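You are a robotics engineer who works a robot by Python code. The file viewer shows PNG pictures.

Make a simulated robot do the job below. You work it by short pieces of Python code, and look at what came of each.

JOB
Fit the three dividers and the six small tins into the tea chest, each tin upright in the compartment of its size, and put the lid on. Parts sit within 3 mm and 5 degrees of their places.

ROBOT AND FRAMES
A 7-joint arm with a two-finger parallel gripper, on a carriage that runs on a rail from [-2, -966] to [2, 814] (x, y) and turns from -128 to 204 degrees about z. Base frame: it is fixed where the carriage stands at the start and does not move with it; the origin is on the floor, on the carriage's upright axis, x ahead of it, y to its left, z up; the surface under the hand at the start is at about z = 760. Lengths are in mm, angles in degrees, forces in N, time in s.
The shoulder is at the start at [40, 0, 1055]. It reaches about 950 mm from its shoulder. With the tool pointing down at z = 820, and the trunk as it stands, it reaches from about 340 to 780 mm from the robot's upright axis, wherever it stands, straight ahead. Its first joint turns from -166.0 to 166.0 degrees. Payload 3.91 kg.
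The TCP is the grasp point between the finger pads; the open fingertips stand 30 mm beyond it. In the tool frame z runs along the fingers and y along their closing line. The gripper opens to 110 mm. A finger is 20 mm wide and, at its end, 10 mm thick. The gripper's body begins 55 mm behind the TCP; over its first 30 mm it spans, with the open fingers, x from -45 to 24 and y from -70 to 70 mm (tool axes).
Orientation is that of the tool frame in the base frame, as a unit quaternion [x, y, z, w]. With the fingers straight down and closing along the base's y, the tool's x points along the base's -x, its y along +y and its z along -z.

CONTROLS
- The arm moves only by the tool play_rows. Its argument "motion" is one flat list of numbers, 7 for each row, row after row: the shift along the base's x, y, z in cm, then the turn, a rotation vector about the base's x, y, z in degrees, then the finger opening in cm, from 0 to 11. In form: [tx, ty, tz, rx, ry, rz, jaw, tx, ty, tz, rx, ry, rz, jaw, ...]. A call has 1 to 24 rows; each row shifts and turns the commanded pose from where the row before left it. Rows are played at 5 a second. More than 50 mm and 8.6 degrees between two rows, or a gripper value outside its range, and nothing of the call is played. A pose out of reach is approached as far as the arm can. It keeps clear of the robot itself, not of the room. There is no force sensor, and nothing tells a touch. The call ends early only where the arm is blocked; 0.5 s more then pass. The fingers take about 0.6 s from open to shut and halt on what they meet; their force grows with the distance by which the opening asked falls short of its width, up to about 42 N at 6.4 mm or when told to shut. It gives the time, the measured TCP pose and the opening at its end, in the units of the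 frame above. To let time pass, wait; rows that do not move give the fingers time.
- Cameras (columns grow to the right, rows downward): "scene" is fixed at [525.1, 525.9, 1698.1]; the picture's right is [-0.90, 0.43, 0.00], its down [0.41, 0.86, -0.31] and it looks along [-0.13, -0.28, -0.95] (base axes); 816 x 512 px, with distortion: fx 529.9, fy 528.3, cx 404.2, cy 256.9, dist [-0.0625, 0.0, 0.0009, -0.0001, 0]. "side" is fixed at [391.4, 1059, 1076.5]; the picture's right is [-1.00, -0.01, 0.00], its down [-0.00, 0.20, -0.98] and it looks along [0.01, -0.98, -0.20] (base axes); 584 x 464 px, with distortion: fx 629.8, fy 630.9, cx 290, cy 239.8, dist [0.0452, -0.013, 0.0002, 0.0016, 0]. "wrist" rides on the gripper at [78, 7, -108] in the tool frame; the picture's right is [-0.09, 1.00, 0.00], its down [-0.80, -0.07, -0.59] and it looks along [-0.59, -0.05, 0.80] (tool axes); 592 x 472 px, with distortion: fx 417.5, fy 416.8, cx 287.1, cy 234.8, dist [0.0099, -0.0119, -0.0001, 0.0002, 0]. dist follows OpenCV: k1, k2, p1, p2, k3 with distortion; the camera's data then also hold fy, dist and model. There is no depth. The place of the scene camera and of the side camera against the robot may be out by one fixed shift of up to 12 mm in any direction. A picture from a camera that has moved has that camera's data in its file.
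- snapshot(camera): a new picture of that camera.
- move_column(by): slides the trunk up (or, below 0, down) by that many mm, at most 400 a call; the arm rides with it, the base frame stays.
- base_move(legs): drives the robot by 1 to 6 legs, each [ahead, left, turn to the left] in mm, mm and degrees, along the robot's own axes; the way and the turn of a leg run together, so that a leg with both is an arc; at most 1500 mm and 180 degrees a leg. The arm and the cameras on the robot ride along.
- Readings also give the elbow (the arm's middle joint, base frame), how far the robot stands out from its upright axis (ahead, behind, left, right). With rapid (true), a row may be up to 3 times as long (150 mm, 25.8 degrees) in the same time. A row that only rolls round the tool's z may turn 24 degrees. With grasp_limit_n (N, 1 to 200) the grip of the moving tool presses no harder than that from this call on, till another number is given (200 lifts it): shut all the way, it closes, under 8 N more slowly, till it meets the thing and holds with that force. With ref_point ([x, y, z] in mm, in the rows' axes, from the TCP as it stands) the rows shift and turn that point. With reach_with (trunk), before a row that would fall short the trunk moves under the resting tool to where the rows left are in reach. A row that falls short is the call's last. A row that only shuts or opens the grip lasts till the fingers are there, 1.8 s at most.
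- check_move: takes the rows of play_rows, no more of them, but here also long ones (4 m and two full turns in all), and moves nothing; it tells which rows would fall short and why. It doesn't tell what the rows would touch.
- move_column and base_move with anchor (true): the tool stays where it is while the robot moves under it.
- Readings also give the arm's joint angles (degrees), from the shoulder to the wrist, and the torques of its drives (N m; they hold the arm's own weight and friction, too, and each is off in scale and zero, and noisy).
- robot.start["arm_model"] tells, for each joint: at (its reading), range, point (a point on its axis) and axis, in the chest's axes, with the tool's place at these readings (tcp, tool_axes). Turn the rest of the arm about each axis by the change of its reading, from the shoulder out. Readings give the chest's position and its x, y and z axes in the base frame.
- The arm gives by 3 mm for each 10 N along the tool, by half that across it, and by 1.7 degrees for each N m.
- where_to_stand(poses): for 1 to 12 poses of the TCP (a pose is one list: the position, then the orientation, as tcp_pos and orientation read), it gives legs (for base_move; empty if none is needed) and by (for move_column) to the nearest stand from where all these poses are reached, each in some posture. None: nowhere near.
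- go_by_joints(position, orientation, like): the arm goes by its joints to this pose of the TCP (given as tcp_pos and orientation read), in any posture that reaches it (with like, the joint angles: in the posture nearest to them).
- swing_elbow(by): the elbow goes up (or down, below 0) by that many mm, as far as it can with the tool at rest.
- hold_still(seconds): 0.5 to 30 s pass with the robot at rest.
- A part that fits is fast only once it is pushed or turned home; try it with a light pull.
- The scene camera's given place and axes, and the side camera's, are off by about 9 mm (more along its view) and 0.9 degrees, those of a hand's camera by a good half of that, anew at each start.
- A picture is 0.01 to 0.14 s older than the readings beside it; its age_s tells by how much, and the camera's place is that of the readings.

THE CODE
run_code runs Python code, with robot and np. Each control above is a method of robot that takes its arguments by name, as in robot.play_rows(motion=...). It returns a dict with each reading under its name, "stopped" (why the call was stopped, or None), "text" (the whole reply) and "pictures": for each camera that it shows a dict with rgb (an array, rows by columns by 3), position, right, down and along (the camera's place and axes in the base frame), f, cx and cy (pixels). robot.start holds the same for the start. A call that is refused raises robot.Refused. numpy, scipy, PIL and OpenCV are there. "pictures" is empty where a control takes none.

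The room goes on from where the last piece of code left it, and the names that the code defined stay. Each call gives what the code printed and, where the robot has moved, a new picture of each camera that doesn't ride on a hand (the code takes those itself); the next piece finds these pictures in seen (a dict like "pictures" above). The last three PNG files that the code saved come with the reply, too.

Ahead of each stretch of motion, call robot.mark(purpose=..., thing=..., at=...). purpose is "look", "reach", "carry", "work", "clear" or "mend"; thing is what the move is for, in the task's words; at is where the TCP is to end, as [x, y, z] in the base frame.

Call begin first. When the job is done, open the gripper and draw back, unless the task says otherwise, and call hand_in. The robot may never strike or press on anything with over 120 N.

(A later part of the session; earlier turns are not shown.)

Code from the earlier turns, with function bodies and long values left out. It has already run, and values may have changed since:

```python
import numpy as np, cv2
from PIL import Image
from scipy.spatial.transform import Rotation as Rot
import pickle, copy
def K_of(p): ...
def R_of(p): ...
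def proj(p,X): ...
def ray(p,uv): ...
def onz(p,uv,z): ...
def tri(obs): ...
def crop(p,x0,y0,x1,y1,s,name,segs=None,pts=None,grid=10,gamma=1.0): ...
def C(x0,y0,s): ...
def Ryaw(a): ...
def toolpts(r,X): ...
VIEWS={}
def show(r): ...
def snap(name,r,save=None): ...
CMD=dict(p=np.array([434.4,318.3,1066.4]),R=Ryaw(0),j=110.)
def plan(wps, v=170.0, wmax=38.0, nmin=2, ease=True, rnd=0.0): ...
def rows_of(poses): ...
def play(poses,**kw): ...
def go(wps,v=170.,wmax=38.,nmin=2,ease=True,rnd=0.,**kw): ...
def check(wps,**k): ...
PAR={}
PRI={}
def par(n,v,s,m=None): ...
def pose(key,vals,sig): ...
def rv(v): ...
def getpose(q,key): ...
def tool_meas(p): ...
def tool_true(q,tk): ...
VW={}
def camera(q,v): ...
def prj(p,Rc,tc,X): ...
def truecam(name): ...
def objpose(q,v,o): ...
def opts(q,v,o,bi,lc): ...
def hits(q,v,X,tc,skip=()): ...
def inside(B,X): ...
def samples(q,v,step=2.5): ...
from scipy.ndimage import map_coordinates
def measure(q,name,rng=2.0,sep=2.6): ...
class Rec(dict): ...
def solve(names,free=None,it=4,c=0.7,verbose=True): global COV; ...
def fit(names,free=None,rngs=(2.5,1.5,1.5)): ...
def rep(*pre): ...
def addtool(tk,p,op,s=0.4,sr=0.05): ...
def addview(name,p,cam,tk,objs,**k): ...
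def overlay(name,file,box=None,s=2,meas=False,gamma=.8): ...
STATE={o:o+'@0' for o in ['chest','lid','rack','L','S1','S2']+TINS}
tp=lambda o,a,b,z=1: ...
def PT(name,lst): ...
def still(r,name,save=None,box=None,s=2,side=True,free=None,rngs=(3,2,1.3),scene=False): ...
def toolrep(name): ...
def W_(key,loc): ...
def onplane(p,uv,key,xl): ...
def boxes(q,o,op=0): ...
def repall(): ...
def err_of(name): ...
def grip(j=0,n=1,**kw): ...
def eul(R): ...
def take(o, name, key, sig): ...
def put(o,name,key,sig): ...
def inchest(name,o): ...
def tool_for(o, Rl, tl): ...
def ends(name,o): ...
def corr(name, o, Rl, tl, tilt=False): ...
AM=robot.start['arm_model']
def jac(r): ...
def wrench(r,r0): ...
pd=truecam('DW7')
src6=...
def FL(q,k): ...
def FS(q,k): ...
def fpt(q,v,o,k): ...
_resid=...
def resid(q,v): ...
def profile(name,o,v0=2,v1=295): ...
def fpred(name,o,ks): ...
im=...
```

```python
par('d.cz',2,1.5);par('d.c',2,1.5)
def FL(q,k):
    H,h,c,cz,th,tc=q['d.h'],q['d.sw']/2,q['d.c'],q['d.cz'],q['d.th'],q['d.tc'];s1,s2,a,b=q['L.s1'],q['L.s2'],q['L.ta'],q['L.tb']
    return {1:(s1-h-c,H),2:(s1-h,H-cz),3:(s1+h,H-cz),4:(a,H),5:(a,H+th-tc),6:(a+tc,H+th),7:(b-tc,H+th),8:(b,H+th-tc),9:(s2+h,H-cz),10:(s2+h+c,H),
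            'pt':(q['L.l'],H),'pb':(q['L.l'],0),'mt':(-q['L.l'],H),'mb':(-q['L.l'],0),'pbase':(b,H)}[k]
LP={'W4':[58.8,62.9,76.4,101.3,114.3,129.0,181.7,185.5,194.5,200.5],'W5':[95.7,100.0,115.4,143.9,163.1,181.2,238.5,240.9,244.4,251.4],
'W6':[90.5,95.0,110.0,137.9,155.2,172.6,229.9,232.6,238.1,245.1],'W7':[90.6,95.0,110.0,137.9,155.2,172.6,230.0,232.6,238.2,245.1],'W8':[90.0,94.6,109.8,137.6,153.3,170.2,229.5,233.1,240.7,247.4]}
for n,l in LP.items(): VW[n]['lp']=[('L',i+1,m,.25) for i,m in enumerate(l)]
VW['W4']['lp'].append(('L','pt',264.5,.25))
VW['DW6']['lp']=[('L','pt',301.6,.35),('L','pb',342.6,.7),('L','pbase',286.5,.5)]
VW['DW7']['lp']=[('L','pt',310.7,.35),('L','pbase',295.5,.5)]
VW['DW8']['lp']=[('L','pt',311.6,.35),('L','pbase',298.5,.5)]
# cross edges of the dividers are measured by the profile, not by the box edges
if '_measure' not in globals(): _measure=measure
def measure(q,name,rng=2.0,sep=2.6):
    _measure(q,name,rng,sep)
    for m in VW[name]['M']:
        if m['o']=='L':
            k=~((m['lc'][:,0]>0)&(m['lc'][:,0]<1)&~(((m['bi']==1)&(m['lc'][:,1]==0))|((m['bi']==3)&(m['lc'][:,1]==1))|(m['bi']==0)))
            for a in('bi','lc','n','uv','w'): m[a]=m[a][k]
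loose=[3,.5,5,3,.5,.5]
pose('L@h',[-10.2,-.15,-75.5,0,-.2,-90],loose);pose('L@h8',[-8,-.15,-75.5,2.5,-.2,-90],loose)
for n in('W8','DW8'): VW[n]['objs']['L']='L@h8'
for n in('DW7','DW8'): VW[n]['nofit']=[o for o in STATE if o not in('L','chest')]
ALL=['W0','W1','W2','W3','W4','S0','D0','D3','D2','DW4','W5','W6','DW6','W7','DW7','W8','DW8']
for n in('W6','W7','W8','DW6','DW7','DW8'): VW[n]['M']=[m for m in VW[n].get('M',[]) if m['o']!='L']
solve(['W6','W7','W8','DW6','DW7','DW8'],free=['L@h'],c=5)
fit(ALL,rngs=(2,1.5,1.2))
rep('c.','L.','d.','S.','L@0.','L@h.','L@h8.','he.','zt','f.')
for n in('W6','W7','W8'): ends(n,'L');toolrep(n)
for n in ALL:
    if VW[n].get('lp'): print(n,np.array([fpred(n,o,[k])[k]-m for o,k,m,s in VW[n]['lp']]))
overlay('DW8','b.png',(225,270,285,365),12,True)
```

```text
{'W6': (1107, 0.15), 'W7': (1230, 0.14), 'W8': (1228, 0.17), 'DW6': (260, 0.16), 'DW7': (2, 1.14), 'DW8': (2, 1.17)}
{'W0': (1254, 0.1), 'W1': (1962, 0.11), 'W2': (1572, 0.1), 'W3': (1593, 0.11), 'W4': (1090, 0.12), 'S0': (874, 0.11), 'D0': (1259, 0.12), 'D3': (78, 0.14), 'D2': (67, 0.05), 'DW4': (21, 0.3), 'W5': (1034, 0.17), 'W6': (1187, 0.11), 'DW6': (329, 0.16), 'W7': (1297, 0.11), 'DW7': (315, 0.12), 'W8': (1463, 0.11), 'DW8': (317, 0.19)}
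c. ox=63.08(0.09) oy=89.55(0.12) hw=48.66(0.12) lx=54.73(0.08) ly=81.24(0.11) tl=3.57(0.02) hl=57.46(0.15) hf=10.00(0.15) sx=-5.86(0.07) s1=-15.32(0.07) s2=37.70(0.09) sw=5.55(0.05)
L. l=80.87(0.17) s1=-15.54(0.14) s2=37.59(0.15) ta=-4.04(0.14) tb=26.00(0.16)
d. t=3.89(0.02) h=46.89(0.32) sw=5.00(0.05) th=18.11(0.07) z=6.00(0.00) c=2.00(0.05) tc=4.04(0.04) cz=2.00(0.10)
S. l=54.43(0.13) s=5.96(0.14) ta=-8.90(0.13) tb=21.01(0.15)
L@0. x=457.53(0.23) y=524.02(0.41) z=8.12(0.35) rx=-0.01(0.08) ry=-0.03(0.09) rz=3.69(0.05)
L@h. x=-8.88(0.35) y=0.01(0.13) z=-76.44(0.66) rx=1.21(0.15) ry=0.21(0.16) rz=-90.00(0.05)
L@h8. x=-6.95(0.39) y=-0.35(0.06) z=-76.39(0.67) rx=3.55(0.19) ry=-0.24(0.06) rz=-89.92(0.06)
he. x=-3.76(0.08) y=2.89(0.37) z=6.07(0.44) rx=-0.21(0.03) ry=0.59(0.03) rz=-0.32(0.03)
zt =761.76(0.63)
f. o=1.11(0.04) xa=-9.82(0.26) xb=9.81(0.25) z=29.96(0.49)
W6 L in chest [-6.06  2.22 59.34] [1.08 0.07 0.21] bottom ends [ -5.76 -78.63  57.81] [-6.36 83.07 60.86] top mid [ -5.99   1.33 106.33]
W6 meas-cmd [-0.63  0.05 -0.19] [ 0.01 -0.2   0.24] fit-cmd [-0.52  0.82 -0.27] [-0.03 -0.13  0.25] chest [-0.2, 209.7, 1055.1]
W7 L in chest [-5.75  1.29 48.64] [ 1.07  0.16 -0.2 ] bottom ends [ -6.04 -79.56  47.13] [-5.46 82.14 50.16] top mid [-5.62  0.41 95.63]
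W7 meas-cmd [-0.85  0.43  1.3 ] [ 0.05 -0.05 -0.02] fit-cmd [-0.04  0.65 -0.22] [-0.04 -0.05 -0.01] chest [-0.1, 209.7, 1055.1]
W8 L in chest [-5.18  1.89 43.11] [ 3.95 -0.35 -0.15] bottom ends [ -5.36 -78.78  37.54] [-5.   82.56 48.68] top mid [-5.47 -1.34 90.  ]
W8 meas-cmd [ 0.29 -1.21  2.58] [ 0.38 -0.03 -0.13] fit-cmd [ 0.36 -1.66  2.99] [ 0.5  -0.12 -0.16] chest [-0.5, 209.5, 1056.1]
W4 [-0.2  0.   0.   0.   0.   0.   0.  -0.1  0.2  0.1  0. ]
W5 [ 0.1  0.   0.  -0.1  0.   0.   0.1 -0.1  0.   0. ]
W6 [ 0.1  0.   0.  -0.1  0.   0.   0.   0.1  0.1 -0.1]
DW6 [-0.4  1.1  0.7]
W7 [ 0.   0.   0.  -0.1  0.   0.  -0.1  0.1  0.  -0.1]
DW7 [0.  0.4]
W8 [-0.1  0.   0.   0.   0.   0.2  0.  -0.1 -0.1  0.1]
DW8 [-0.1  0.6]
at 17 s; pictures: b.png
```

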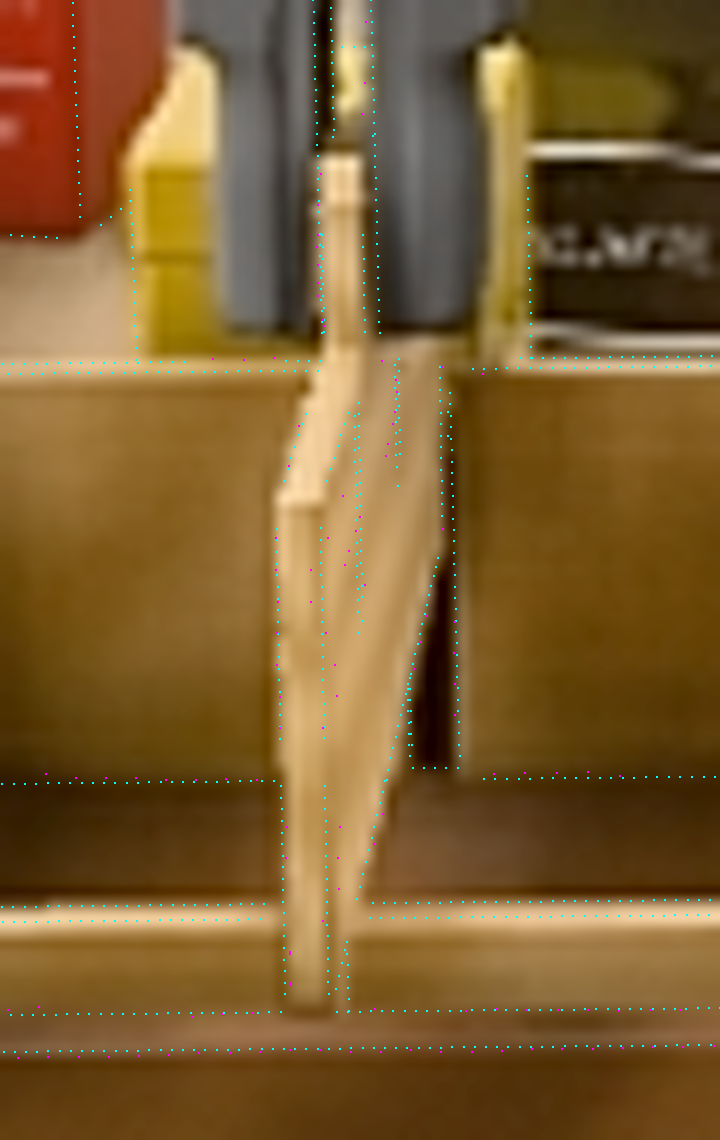

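```python
STATE['L']='L@h8'
src7=r'''
def autolp(name,o,ks,tol=2.5):
    pr=profile(name,o);pd=fpred(name,o,ks);sg={1:-1,2:-1,3:1,4:-1,5:1,6:-1,7:1,8:-1,9:1,10:1}
    out=[]
    for k in ks:
        c=[(abs(g)/(1+(abs(v-pd[k])/tol)**2*2),v) for v,g in pr if abs(v-pd[k])<tol*2 and g*sg[k]>17]
        if c: out.append((o,k,max(c)[1],.25))
    VW[name]['lp']=out
def held(r,name,o,sig=(1.5,.3,1.5,1.5,.3,.3),ks=None,tol=2.5,show=True):
    old=STATE[o];key=o+'@h'+name;pose(key,[PAR[old+'.'+a] for a in('x','y','z','rx','ry','rz')],sig);STATE[o]=key
    p=robot.snapshot(camera='wrist')['pictures']['wrist'];VIEWS[name]=dict(p=p,r={k:v for k,v in r.items() if k!='pictures'},cmd=copy.deepcopy(CMD))
    addtool(name,p,r['opening'],s=.7,sr=.1);addview(name,p,'wrist',name,STATE,nofit=[o])
    addview('D'+name,robot.snapshot(camera='side')['pictures']['side'],'side',name,STATE,nofit=[a for a in STATE if a not in(o,'chest')])
    fr=['n'+name+'.',key+'.'];fit([name],free=fr[:1],rngs=(4,2.5,1.5));VW[name]['nofit']=[]
    ks=ks or (list(range(1,11)) if o=='L' else [4,5,6,7,8])
    autolp(name,o,ks,tol);solve([name],free=fr,c=2,verbose=False);autolp(name,o,ks,1.);fit([name],free=fr,rngs=(2,1.3))
    toolrep(name);rep(key+'.');ends(name,o)
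    print('lp',[(k,m,round(fpred(name,o,[k])[k]-m,1)) for _,k,m,s in VW[name]['lp']])
'''
exec(src7)
p_,R_=corr('W7','L',rv([1.3,0,0]),[PAR['c.sx'],-.15,48.9],tilt=True);print(p_-CMD['p'],np.degrees((R_*CMD['R'].inv()).as_rotvec()))
robot.mark(purpose='mend',thing='long divider',at=[float(x) for x in p_])
r=go([(p_,R_,0)],nmin=4)
held(r,'W9','L');print(wrench(r,VIEWS['W7']['r']))
overlay('DW9','b.png',(225,270,285,365),12,True)
```

```text
[ 0.18 -0.82  8.63] [-2.11  0.32  0.  ]
t 18.0 tcp [432.3, 343.3, 886.3] err [ 0.68  0.1  -0.65] rot err [ 0.1   0.01 -0.34] open 2.7 q [-0.7, 27.5, 22.2, 123.1, -21.5, 34.0, -50.1] tq [-0.99, -16.85, 1.31, -4.76, -0.07, -0.01, -0.11]
{'W9': (1185, 0.11)}
{'W9': (1390, 0.11)}
W9 meas-cmd [-0.03 -0.4   2.15] [ 0.33 -0.2  -0.18] fit-cmd [ 0.23 -0.31  0.46] [ 0.26 -0.15 -0.02] chest [-0.4, 210.0, 1056.0]
L@hW9. x=-6.51(0.23) y=-0.26(0.04) z=-76.27(0.22) rx=4.13(0.18) ry=-0.15(0.05) rz=-90.04(0.04)
W9 L in chest [-5.56 -0.26 49.64] [ 2.18 -0.01 -0.14] bottom ends [ -5.75 -81.06  46.56] [-5.37 80.55 52.72] top mid [-5.57 -2.05 96.6 ]
lp [(1, 89.8, -0.1), (2, 94.6, -0.1), (3, 109.7, 0.0), (4, 138.0, -0.4), (5, 152.7, 0.1), (6, 169.6, 0.3), (7, 229.5, 0.0), (8, 233.2, 0.0), (9, 241.3, 0.0), (10, 248.1, 0.1)]
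[2.01 0.32 0.68 0.21 0.49 0.01]
at 18 s; pictures: scene, side, b.png
```

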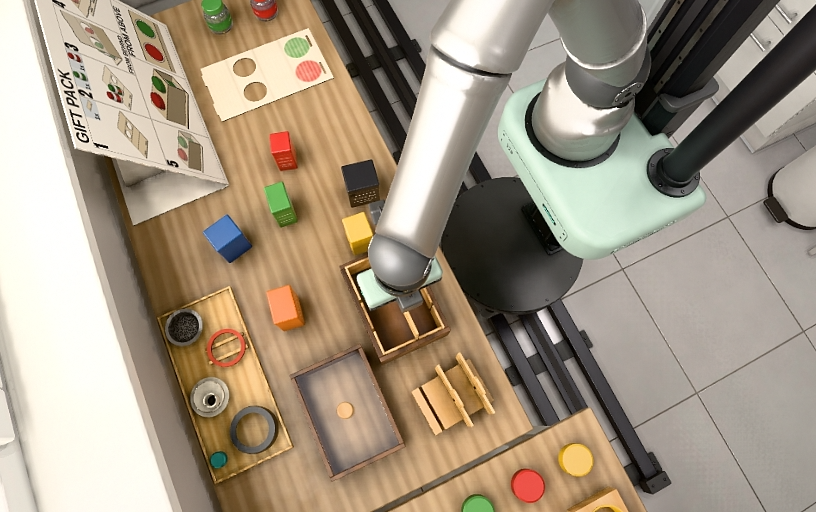

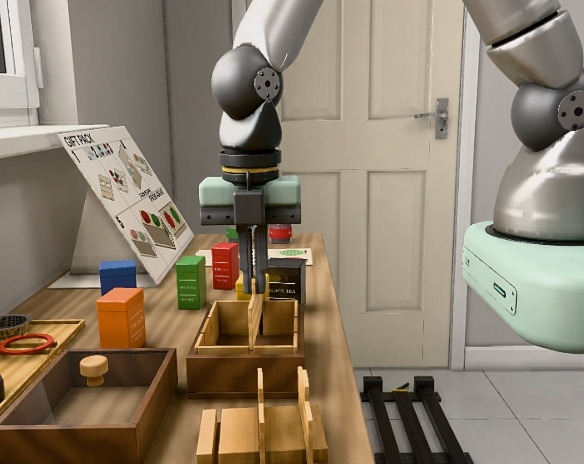

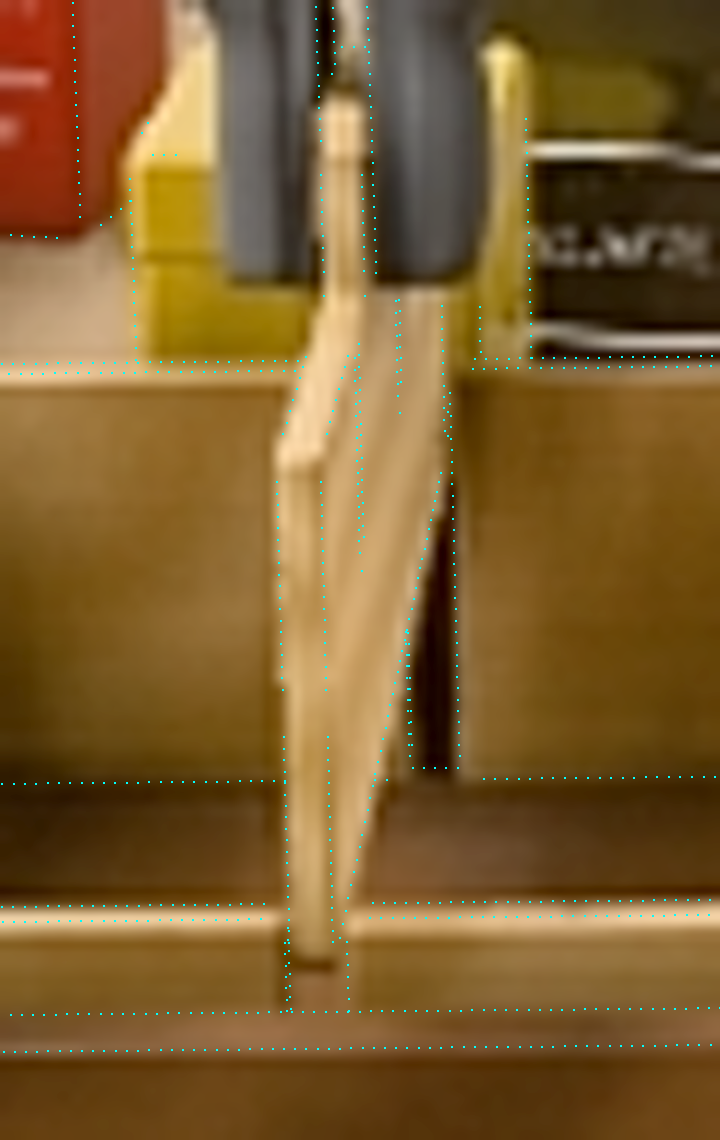

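```python
p_,R_=corr('W7','L',rv([0,0,0]),[PAR['c.sx'],-.25,44],tilt=True);print(p_-CMD['p'],np.degrees((R_*CMD['R'].inv()).as_rotvec()))
robot.mark(purpose='carry',thing='long divider',at=[float(p_[0]),float(p_[1]),float(p_[2]-34)])
r=go([(p_,R_,0)],nmin=4)
held(r,'W10','L');print(wrench(r,VIEWS['W7']['r']))
Rl,tl=inchest('W10','L')
if tl[2]<45.3 and abs(eul(Rl)[0])<.8:
    p_,R_=corr('W10','L',np.eye(3),[PAR['c.sx'],0,PAR['c.hf']-0.3],tilt=True);print(p_-CMD['p'],np.degrees((R_*CMD['R'].inv()).as_rotvec()))
    r=go([(p_,R_,0)],v=40)
    held(r,'W11','L');print(wrench(r,VIEWS['W7']['r']));overlay('W11','a.png');overlay('DW11','b.png',(200,270,310,400),8)
```

```text
[-0.01  1.94 -5.36] [-1.88 -0.06  0.13]
t 18.9 tcp [432.1, 345.8, 881.7] err [0.49 0.65 0.12] rot err [ 0.11 -0.15 -0.04] open 2.7 q [-3.5, 28.3, 20.4, 122.8, -23.8, 34.4, -47.3] tq [-0.39, -16.45, 0.55, -4.21, -0.27, 0.13, -0.16]
{'W10': (1209, 0.11)}
{'W10': (1415, 0.11)}
W10 meas-cmd [-0.28  1.19  0.57] [ 0.12 -0.25 -0.01] fit-cmd [-0.13  0.26  0.69] [ 0.18 -0.29  0.17] chest [0.4, 209.2, 1055.6]
L@hW10. x=-6.41(0.21) y=-0.24(0.04) z=-76.36(0.20) rx=4.21(0.16) ry=-0.14(0.05) rz=-90.08(0.04)
W10 L in chest [-5.62 -0.25 44.77] [ 0.3  -0.22  0.14] bottom ends [ -5.42 -81.12  44.34] [-5.83 80.61 45.2 ] top mid [-5.81 -0.5  91.77]
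lp [(1, 89.8, -0.1), (2, 94.5, 0.0), (3, 109.7, 0.0), (4, 137.6, 0.0), (5, 152.7, 0.0), (6, 169.6, 0.2), (7, 229.4, 0.0), (8, 233.1, 0.0), (9, 241.3, 0.0), (10, 248.1, 0.1)]
[ 2.45  2.27  1.82  0.13  0.67 -0.07]
[  0.1    0.66 -35.12] [-0.3   0.23 -0.14]
t 20.4 tcp [433.0, 346.2, 847.1] err [1.3  0.4  0.64] rot err [ 0.01 -0.3   0.1 ] open 2.7 q [-6.2, 32.8, 17.5, 122.7, -27.0, 30.5, -44.2] tq [-0.6, -16.75, 1.59, -3.83, -0.07, -0.15, -0.14]
{'W11': (1310, 0.12)}
{'W11': (1494, 0.11)}
W11 meas-cmd [-0.25 -0.61  0.23] [ 0.14 -0.31  0.18] fit-cmd [0.13 0.31 2.26] [-0.07 -0.25  0.24] chest [0.3, 208.9, 1055.7]
L@hW11. x=-6.50(0.24) y=-0.09(0.04) z=-76.26(0.23) rx=4.15(0.18) ry=-0.01(0.05) rz=-90.13(0.04)
W11 L in chest [-5.8  -0.36 11.44] [-0.31  0.17  0.02] bottom ends [ -5.77 -81.23  11.87] [-5.82 80.5  11.  ] top mid [-5.66 -0.11 58.43]
lp [(1, 89.8, -0.1), (2, 94.5, -0.1), (3, 109.7, 0.0), (4, 138.3, -0.7), (5, 152.7, 0.1), (6, 169.5, 0.3), (7, 229.4, 0.1), (8, 233.2, -0.1), (9, 241.3, 0.0), (10, 248.1, 0.1)]
[ 5.09  1.96  0.62 -0.26  1.21 -0.1 ]
at 20 s; pictures: scene, side, a.png, b.png
```

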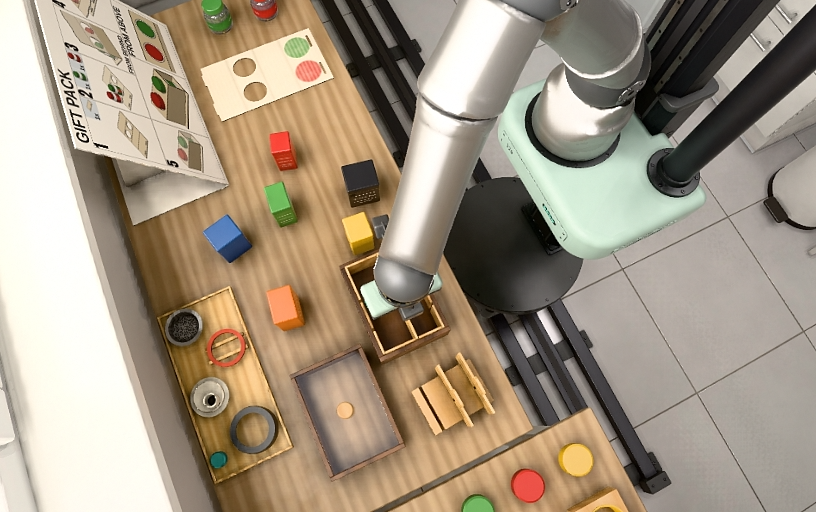

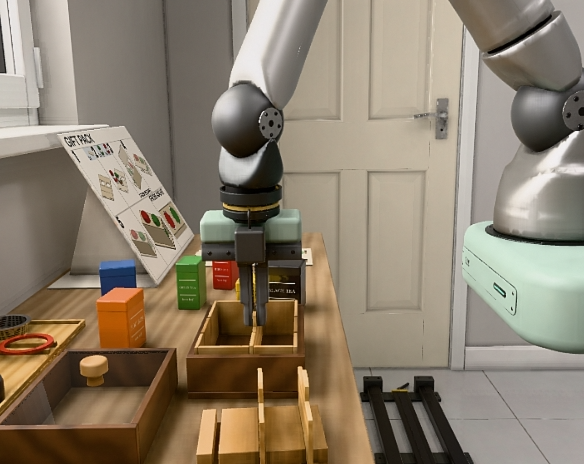

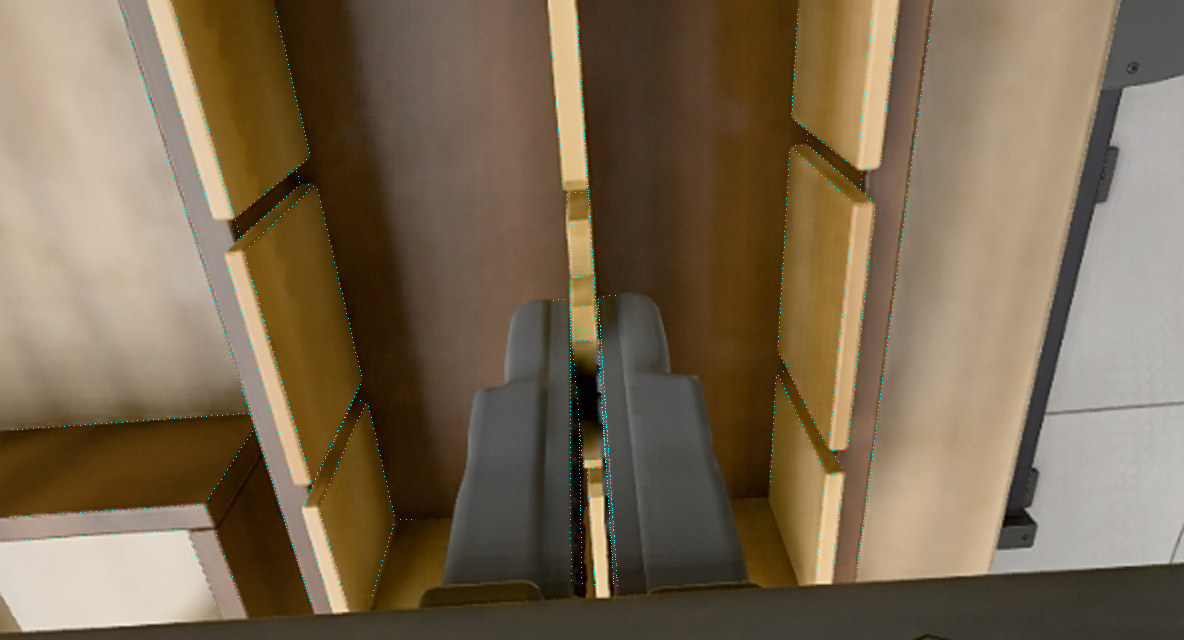

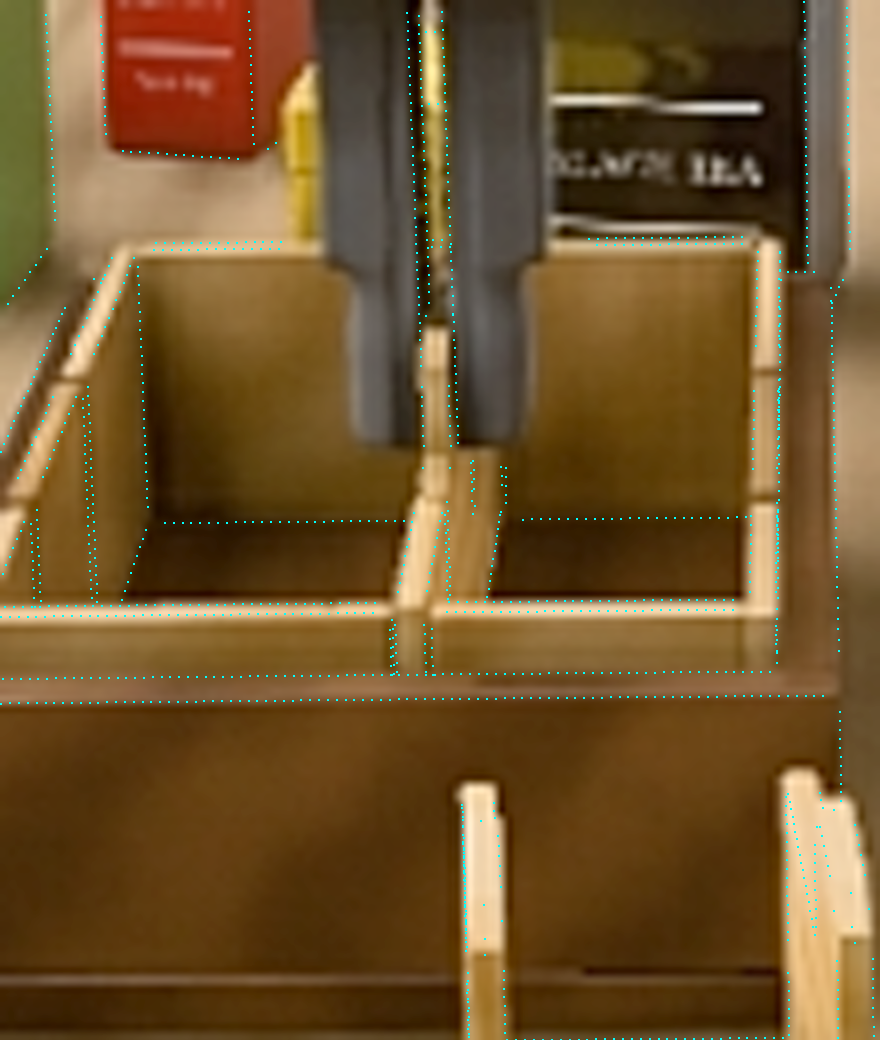

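```python
robot.mark(purpose='clear',thing='long divider',at=[432,347,885])
p0=CMD['p']+[0,.3,-1.0]
r=play([(p0,CMD['R'],0),(p0,CMD['R'],14)])
pose('L@c',list(W_('chest@0',[PAR['c.sx'],0,PAR['c.hf']])-[0,0,PAR['zt']])+[0,0,PAR['chest@0.rz']],[.6,.6,1,.2,.6,.3]);STATE['L']='L@c'
g=W_('S1@0',[0,-8.5,PAR['d.h']-12+30]);print(g)
ee=np.array([.9,1.3,-.8]);g=g-ee
robot.mark(purpose='reach',thing='first short divider',at=[float(x) for x in g])
if r['opening']>8:
    poses=plan([(p0+[0,0,28],CMD['R'],17),(p0+[-2,25,45],Rot.from_euler('x',-2.5,degrees=True)*Ryaw(90),18),(g+[0,-15,52],93.6,18),(g+[0,0,35],93.6,18),(g,93.6,18)],v=140,rnd=12)
    print(np.array([p[0] for p in poses]))
    r=play(poses)
    still(r,'W12','a.png')
    R,t=objpose(PAR,VW['W12'],'S1');Rt,tt=tool_true(PAR,'W12');print('tcp in divider',R.T@(tt-t),eul(R.T@Rt@np.diag([-1.,1,-1])))
else: print(r['text'])
```

```text
t 21.2 tcp [432.3, 346.2, 844.9] err [ 0.6   0.1  -0.56] rot err [ 0.01 -0.3   0.1 ] open 14.0 q [-6.3, 33.0, 17.4, 122.7, -27.2, 30.1, -44.0] tq [-1.09, -17.59, 1.38, -4.52, -0.06, 0.01, -0.11]
[418.06 512.8  834.54]
[[431.7  346.1  852.22]
 [431.53 348.21 870.96]
 [429.96 367.52 887.1 ]
 [427.47 393.45 889.9 ]
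 [424.77 420.39 889.23]
 [422.08 447.33 888.56]
 [419.38 474.27 887.89]
 [417.28 499.2  882.86]
 [417.16 511.32 861.17]
 [417.16 511.5  841.74]
 [417.16 511.5  835.34]]
t 23.8 tcp [418.7, 511.4, 834.3] err [ 1.54 -0.1  -1.04] rot err [-0.09  0.24 -0.04] open 17.0 q [-21.7, 40.7, 21.3, 110.3, -25.2, 33.9, -33.9] tq [-0.25, -21.14, 2.29, -4.75, -0.01, -0.06, -0.26]
{'W12': (925, 0.21)}
W12 meas-cmd [ 0.01  0.84 -0.86] [-0.02  0.05 -0.07] fit-cmd [0.34 0.87 0.05] [-0.04  0.07 -0.05] chest [0.5, 208.9, 1055.6]
tcp in divider [-0.58 -8.89 65.73] [np.float64(0.12815895047997025), np.float64(0.02733420047670817), np.float64(89.84199149788277)]
at 24 s; pictures: scene, side, a.png
```

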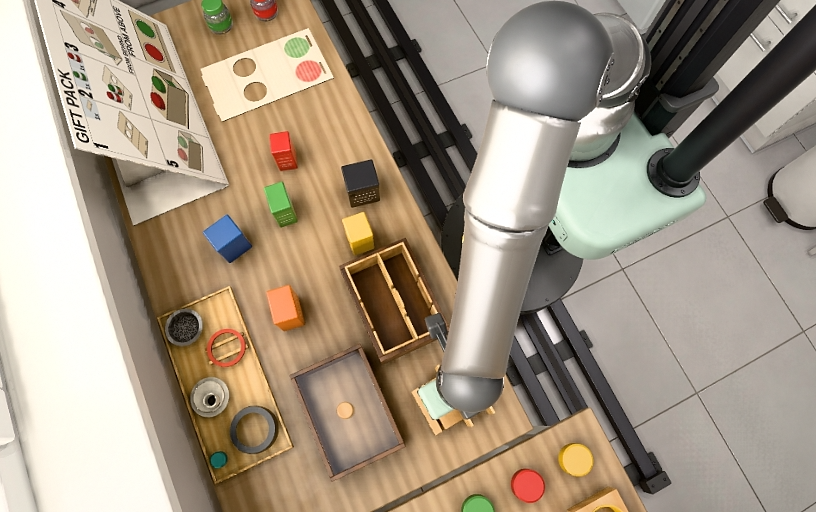

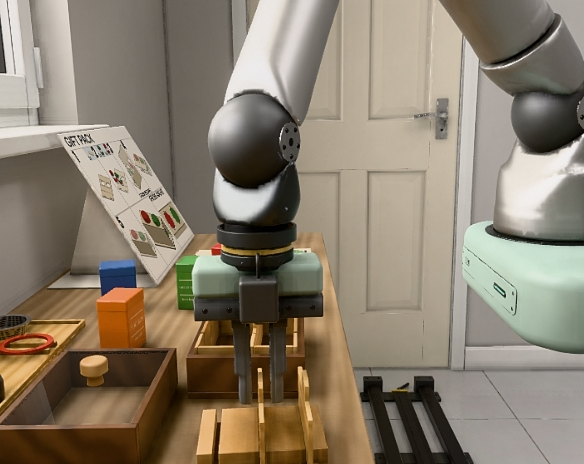

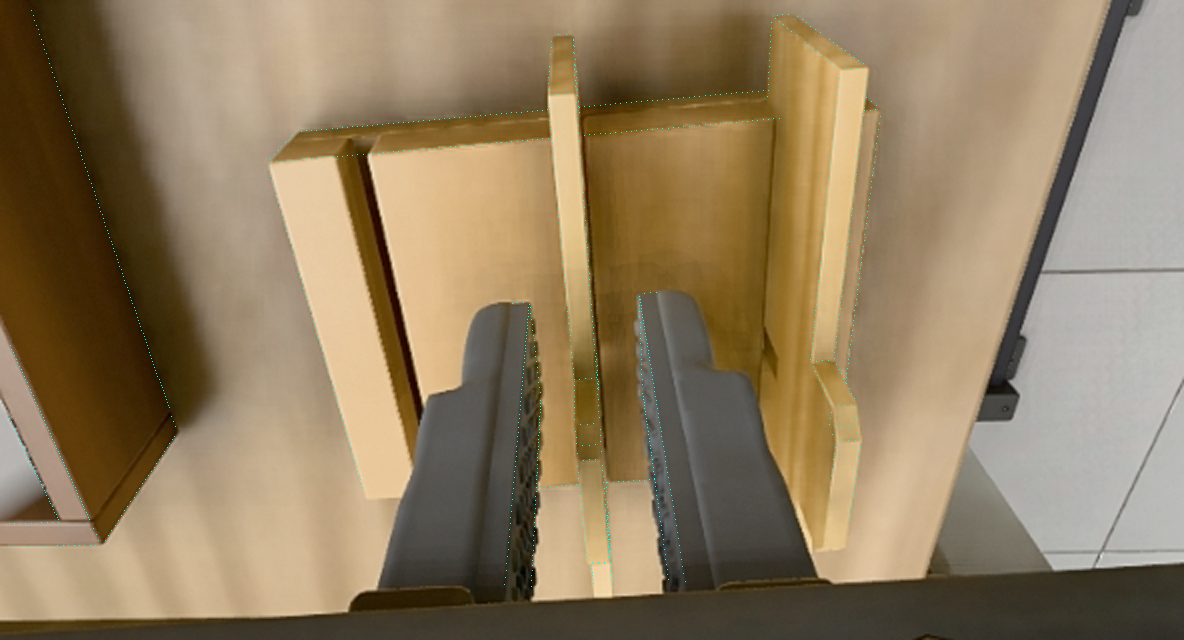

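```python
ALL+=['W12'];fit(ALL,rngs=(2,1.3))
R,t=objpose(PAR,VW['W12'],'S1');Rt,tt=tool_true(PAR,'W12');d=R.T@(tt-t);print('tcp in divider',d);rep('S.','S1@0.','S2@0.','he.','d.')
print(fpred('W12','S1',['mb','mt',4,5,6,7,8]),profile('W12','S1'))
p0=CMD['p']+R@[-d[0],0,0];R1=Rot.from_euler('z',.15,degrees=True)*CMD['R']
r=play([(p0,R1,10),(p0,R1,0),(p0,R1,0)])
take('S1','W12','S1@h',[.4,.4,.4,.2,.4,.4])
for k,v_ in (('y',-.1),('ry',0),('rz',-90)): PAR['S1@h.'+k]=v_;PRI['S1@h.'+k]=(v_,.4)
rep('S1@h.')
pg=robot.snapshot(camera='wrist')['pictures']['wrist']
tp_,tR=tool_for('S1',rv([0,0,90]),[0,PAR['c.s1'],PAR['c.hl']+5]);print(tp_)
robot.mark(purpose='carry',thing='first short divider',at=[float(tp_[0]),float(tp_[1]),float(tp_[2]-52)])
r=play([(p0+[0,0,z],R1,0) for z in(2,7,16,30,46,58)])
p=robot.snapshot(camera='wrist')['pictures']['wrist']
im=np.hstack([cv2.resize(x['rgb'][0:310,255:335],None,fx=4,fy=4,interpolation=cv2.INTER_CUBIC) for x in(VW['W12']['p'],pg,p)]);Image.fromarray((255*(im/255.)**.8).astype(np.uint8)).save('a.png')
```

```text
{'W0': (1269, 0.1), 'W1': (1947, 0.11), 'W2': (1584, 0.1), 'W3': (1611, 0.12), 'W4': (1087, 0.15), 'S0': (872, 0.1), 'D0': (1274, 0.14), 'D3': (76, 0.13), 'D2': (65, 0.04), 'DW4': (24, 0.3), 'W5': (1064, 0.19), 'W6': (1209, 0.11), 'DW6': (343, 0.17), 'W7': (1317, 0.11), 'DW7': (329, 0.14), 'W8': (1426, 0.11), 'DW8': (321, 0.19), 'W12': (943, 0.19)}
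tcp in divider [-0.56 -8.86 65.91]
S. l=54.41(0.10) s=5.99(0.10) ta=-8.83(0.09) tb=21.06(0.12)
S1@0. x=417.64(0.20) y=521.34(0.37) z=7.94(0.32) rx=0.05(0.07) ry=-0.08(0.07) rz=3.62(0.05)
S2@0. x=377.62(0.22) y=518.78(0.37) z=7.64(0.32) rx=-0.02(0.07) ry=-0.16(0.10) rz=3.67(0.06)
he. x=-3.64(0.07) y=2.73(0.37) z=6.28(0.44) rx=-0.21(0.03) ry=0.55(0.03) rz=-0.29(0.03)
d. t=3.89(0.01) h=46.87(0.29) sw=5.00(0.05) th=18.09(0.06) z=6.00(0.00) c=2.01(0.05) tc=4.04(0.04) cz=2.00(0.10)
{'mb': 17.0, 'mt': 46.9, 4: 189.2, 5: 211.8, 6: 229.7, 7: 280.8, 8: 281.4} [(17.6, -34), (20.6, 8), (25.0, -7), (30.8, 9), (42.1, 10), (46.8, 56), (175.4, -7), (211.9, 11), (229.5, 46), (281.9, 16)]
t 24.5 tcp [418.7, 511.3, 834.5] err [ 0.99 -0.23 -0.84] rot err [-0.17  0.16 -0.19] open 3.2 q [-21.7, 40.6, 21.3, 110.3, -25.2, 33.9, -34.0] tq [-0.74, -20.46, 2.4, -4.99, 0.03, 0.0, -0.16]
S1@h. x=8.97(0.00) y=-0.10(0.00) z=-65.89(0.00) rx=0.09(0.00) ry=0.00(0.00) rz=-90.00(0.00)
[445.92 318.48 889.64]
t 26.1 tcp [418.6, 510.9, 893.4] err [ 0.89 -0.63  0.06] rot err [-0.09  0.24 -0.1 ] open 3.2 q [-18.8, 34.3, 25.0, 110.0, -21.5, 40.5, -37.0] tq [-0.72, -19.87, 2.92, -5.46, 0.04, 0.02, -0.11]
at 26 s; pictures: scene, side, a.png
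```

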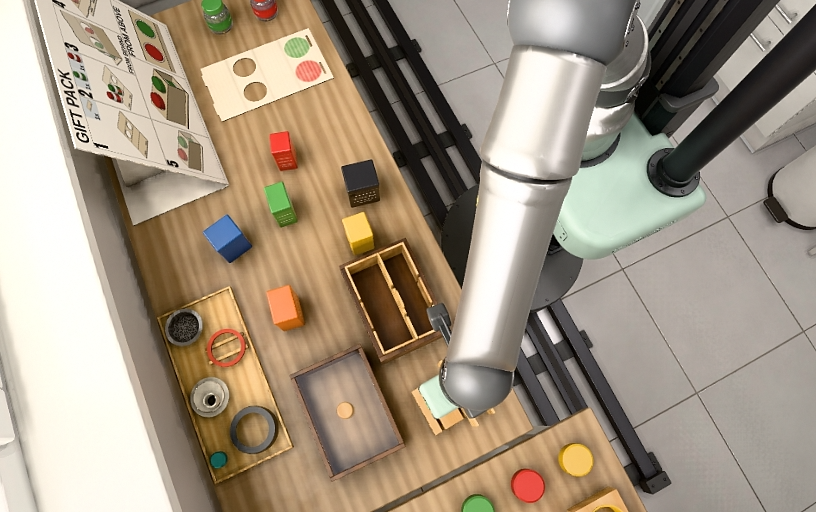

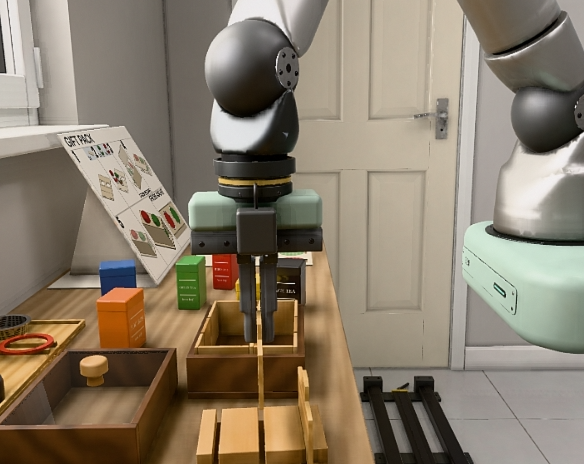

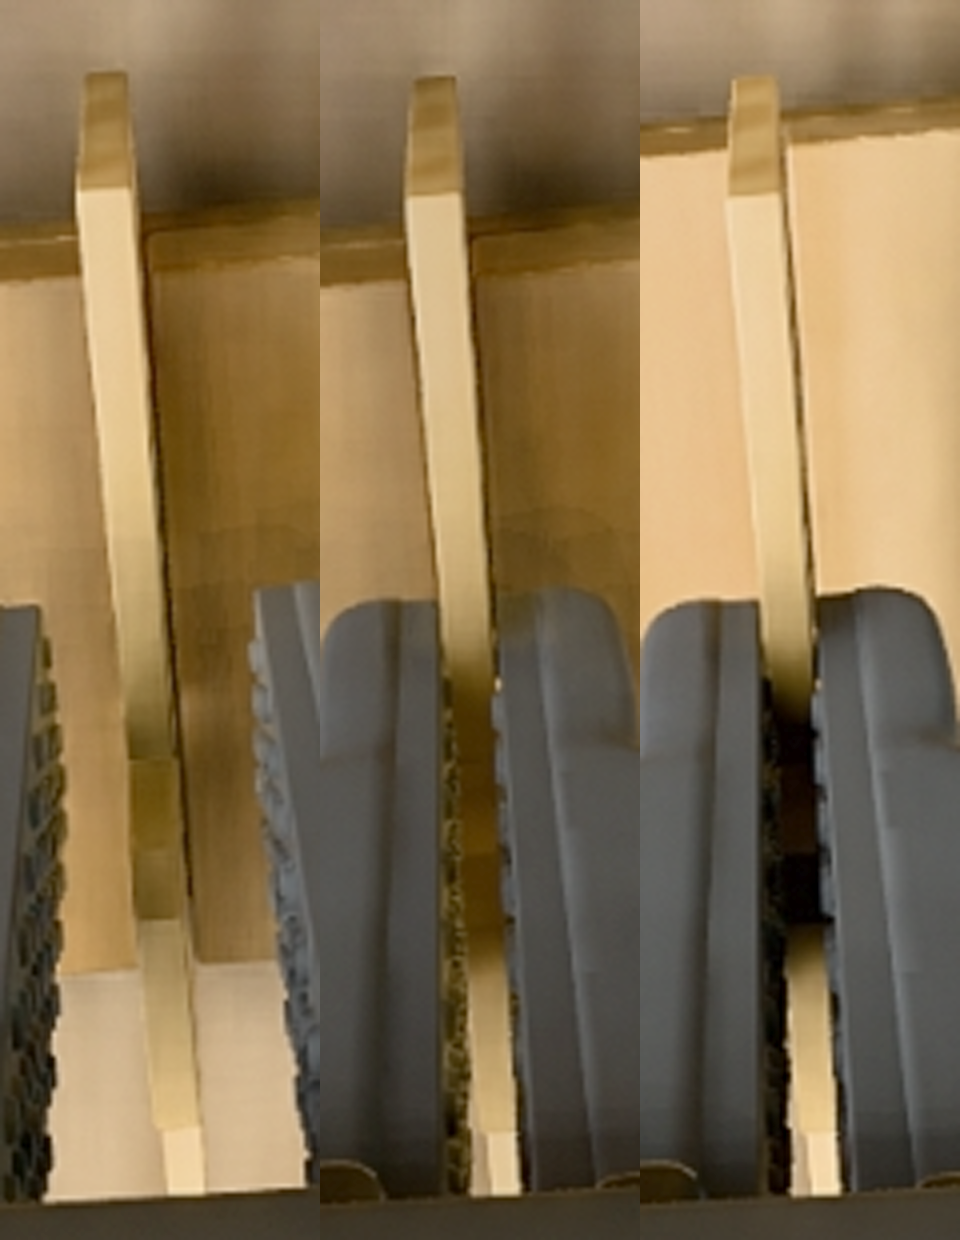

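```python
src8=r'''
def autolp(name,o,ks,tol=2.5):
    pr=profile(name,o);pd=fpred(name,o,ks);sg={1:-1,2:-1,3:1,4:-1,5:1,6:-1,7:1,8:-1,9:1,10:1} if o=='L' else {'mb':0,'mt':1,8:1}
    out=[]
    for k in ks:
        c=[(abs(g)/(1+(abs(v-pd[k])/tol)**2*2),v) for v,g in pr if abs(v-pd[k])<tol*2 and (g*sg[k]>12 or (sg[k]==0 and abs(g)>15))]
        if c: out.append((o,k,max(c)[1],.25 if k=='mt' or o=='L' else .5))
    VW[name]['lp']=out
'''
exec(src8)
KS=['mb','mt',8]
pose('S1@h',[9.2,-.1,-65.9,.09,0,-90],[.5,.4,.5,.3,.4,.4])
tp_,tR=tool_for('S1',rv([0,0,90]),[0,PAR['c.s1'],PAR['c.hl']+5]);tp_=tp_-[0,.6,0]
p0=CMD['p'].copy()
poses=plan([(p0+[1,-12,24],96,0),(tp_+[0,3,30],tR,0),(tp_+[0,0,16],tR,0),(tp_,tR,0)],v=110,rnd=8)
print(np.array([np.r_[p[0],eul(p[1].as_matrix()@np.diag([-1,1,-1]))[2]] for p in poses]))
r=play(poses)
held(r,'W13','S1',sig=(.6,.3,.6,.4,.3,.3),ks=KS);overlay('W13','a.png');overlay('DW13','b.png',(180,240,320,380),7)
print(PAR['c.s1'],PAR['c.lx'],PAR['S.l'])
```

```text
[[417.91 509.11 898.18  94.2 ]
 [418.52 501.98 912.09  95.53]
 [420.5  487.86 917.49 101.44]
 [422.94 472.01 917.69 108.82]
 [425.37 456.16 917.9  116.2 ]
 [427.81 440.31 918.1  123.58]
 [430.24 424.45 918.31 130.97]
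 [432.68 408.6  918.51 138.35]
 [435.11 392.75 918.72 145.73]
 [437.55 376.9  918.92 153.11]
 [439.98 361.05 919.13 160.5 ]
 [442.42 345.19 919.33 167.88]
 [444.85 329.34 919.54 175.26]
 [446.15 318.9  909.93 179.21]
 [446.15 317.88 894.65 179.21]
 [446.15 317.88 889.65 179.21]]
t 29.8 tcp [446.3, 317.1, 888.3] err [ 0.15 -0.78 -1.35] rot err [ 0.23  0.09 -0.01] open 3.2 q [22.0, 33.5, 44.1, 122.7, -38.1, 38.2, -130.6] tq [-0.74, -17.35, 3.66, -4.7, 0.01, -0.04, -0.11]
{'W13': (1767, 0.28)}
{'W13': (1819, 0.25)}
W13 meas-cmd [-0.7  -1.9  -0.12] [ 0.23  0.01 -0.05] fit-cmd [-0.73 -1.43 -1.04] [ 0.25 -0.08 -0.  ] chest [0.4, 209.0, 1055.6]
S1@hW13. x=9.50(0.12) y=-0.05(0.12) z=-65.74(0.24) rx=0.23(0.13) ry=0.12(0.11) rz=-90.12(0.09)
W13 S1 in chest [ -0.91 -17.07  61.4 ] [ 0.07 -0.14 89.88] bottom ends [ 53.49 -17.18  61.33] [-55.32 -16.96  61.47] top mid [ -0.85 -17.19 108.4 ]
lp [('mb', 18.6, -0.2), ('mt', 48.3, 0.0), (8, 282.5, 0.0)]
-15.272535195268837 54.75077706254136 54.405213318828345
at 30 s; pictures: scene, side, a.png, b.png
```

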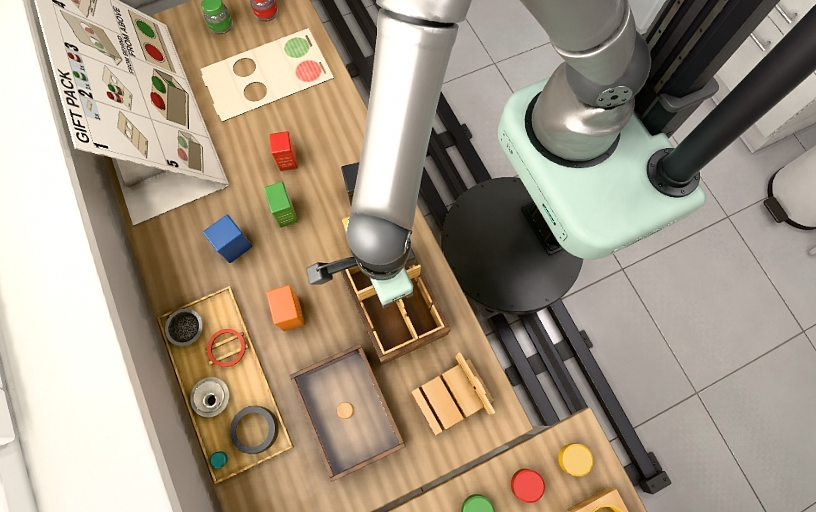

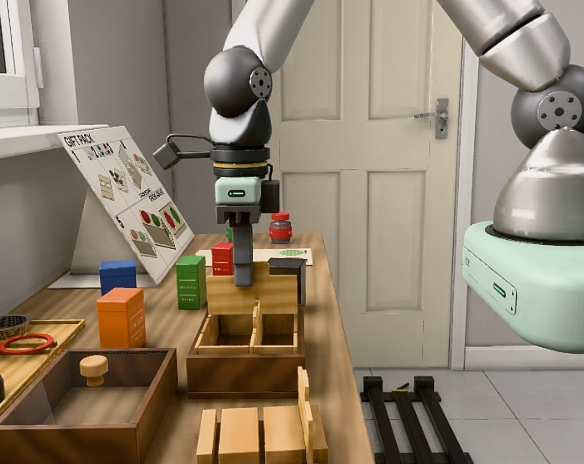

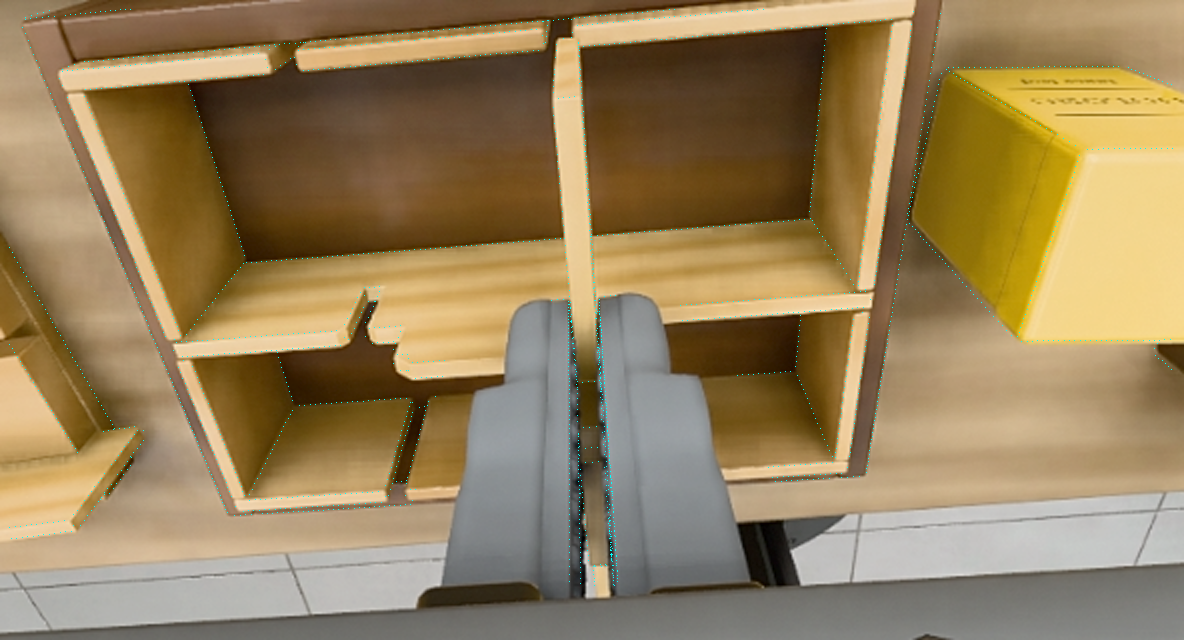

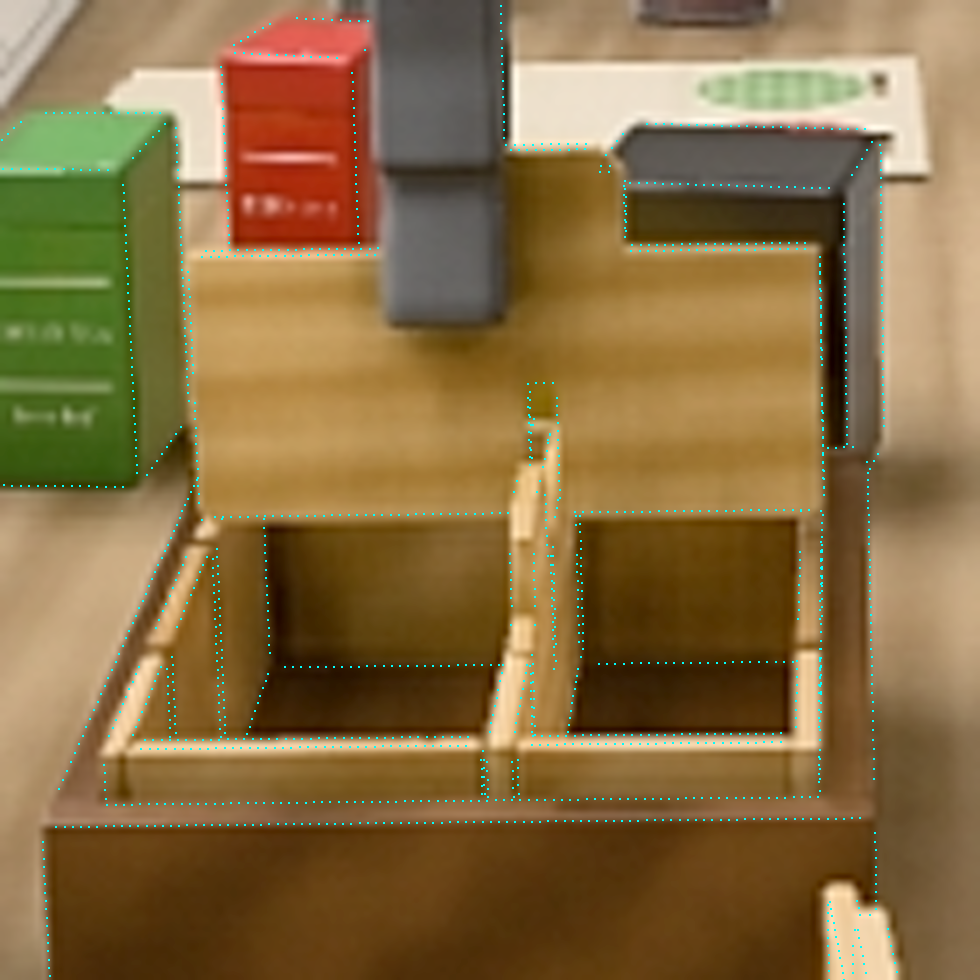

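```python
VW['W12']['lp']=[('S1','mb',17.6,.4),('S1','mt',46.8,.25),('S1',5,211.9,.3),('S1',6,229.5,.3),('S1',8,281.9,.4)]
ALL+=['W13','DW13']
fit(ALL,rngs=(2,1.5,1.2))
rep('c.','S.','L.','d.','he.','f.','zt','L@c.','S1@hW13.','chest@0.');toolrep('W13');ends('W13','S1');ends('W13','L')
overlay('W13','a.png',(220,0,350,70),9,True);overlay('W13','b.png',(10,0,140,70),9,True)
```

```text
{'W0': (1267, 0.1), 'W1': (1925, 0.11), 'W2': (1571, 0.1), 'W3': (1583, 0.11), 'W4': (1055, 0.12), 'S0': (907, 0.1), 'D0': (1269, 0.14), 'D3': (76, 0.11), 'D2': (65, 0.05), 'DW4': (24, 0.28), 'W5': (1055, 0.19), 'W6': (1203, 0.11), 'DW6': (346, 0.16), 'W7': (1310, 0.1), 'DW7': (330, 0.15), 'W8': (1399, 0.11), 'DW8': (328, 0.19), 'W12': (939, 0.2), 'W13': (1862, 0.12), 'DW13': (307, 0.12)}
c. ox=63.13(0.08) oy=89.62(0.11) hw=48.19(0.10) lx=54.82(0.07) ly=81.26(0.09) tl=3.65(0.01) hl=56.95(0.12) hf=9.66(0.11) sx=-5.88(0.06) s1=-15.33(0.06) s2=37.60(0.07) sw=5.55(0.04)
S. l=54.44(0.08) s=6.00(0.10) ta=-8.83(0.08) tb=21.10(0.12)
L. l=80.86(0.15) s1=-15.61(0.13) s2=37.53(0.13) ta=-4.11(0.13) tb=25.94(0.14)
d. t=3.89(0.01) h=47.26(0.22) sw=5.01(0.05) th=18.09(0.05) z=6.00(0.00) c=2.01(0.05) tc=4.03(0.04) cz=1.99(0.10)
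he. x=-3.68(0.07) y=2.83(0.30) z=5.95(0.35) rx=-0.23(0.02) ry=0.56(0.03) rz=-0.30(0.03)
f. o=1.01(0.03) xa=-9.57(0.21) xb=10.01(0.21) z=29.62(0.40)
zt =762.02(0.48)
L@c. x=431.47(0.23) y=333.60(0.26) z=9.78(0.45) rx=0.05(0.17) ry=-0.12(0.14) rz=-0.75(0.09)
S1@hW13. x=9.54(0.24) y=-0.08(0.12) z=-66.39(0.41) rx=0.17(0.13) ry=0.12(0.11) rz=-90.12(0.09)
chest@0. x=437.29(0.17) y=334.03(0.22) z=0.00(0.00) rx=0.00(0.00) ry=0.00(0.00) rz=-0.78(0.04)
W13 meas-cmd [-0.7  -1.9  -0.12] [ 0.23  0.01 -0.05] fit-cmd [-0.72 -1.27 -1.06] [ 0.2  -0.03  0.01] chest [0.4, 209.0, 1055.6]
W13 S1 in chest [ -1.02 -17.    60.15] [ 0.05 -0.08 89.88] bottom ends [ 53.42 -17.11  60.1 ] [-55.47 -16.88  60.2 ] top mid [ -0.98 -17.06 107.15]
W13 L in chest [-5.81 -0.5   9.78] [ 0.05 -0.12  0.03] bottom ends [ -5.77 -81.36   9.71] [-5.85 80.36  9.85] top mid [-5.91 -0.54 56.78]
at 30 s; pictures: a.png, b.png
```

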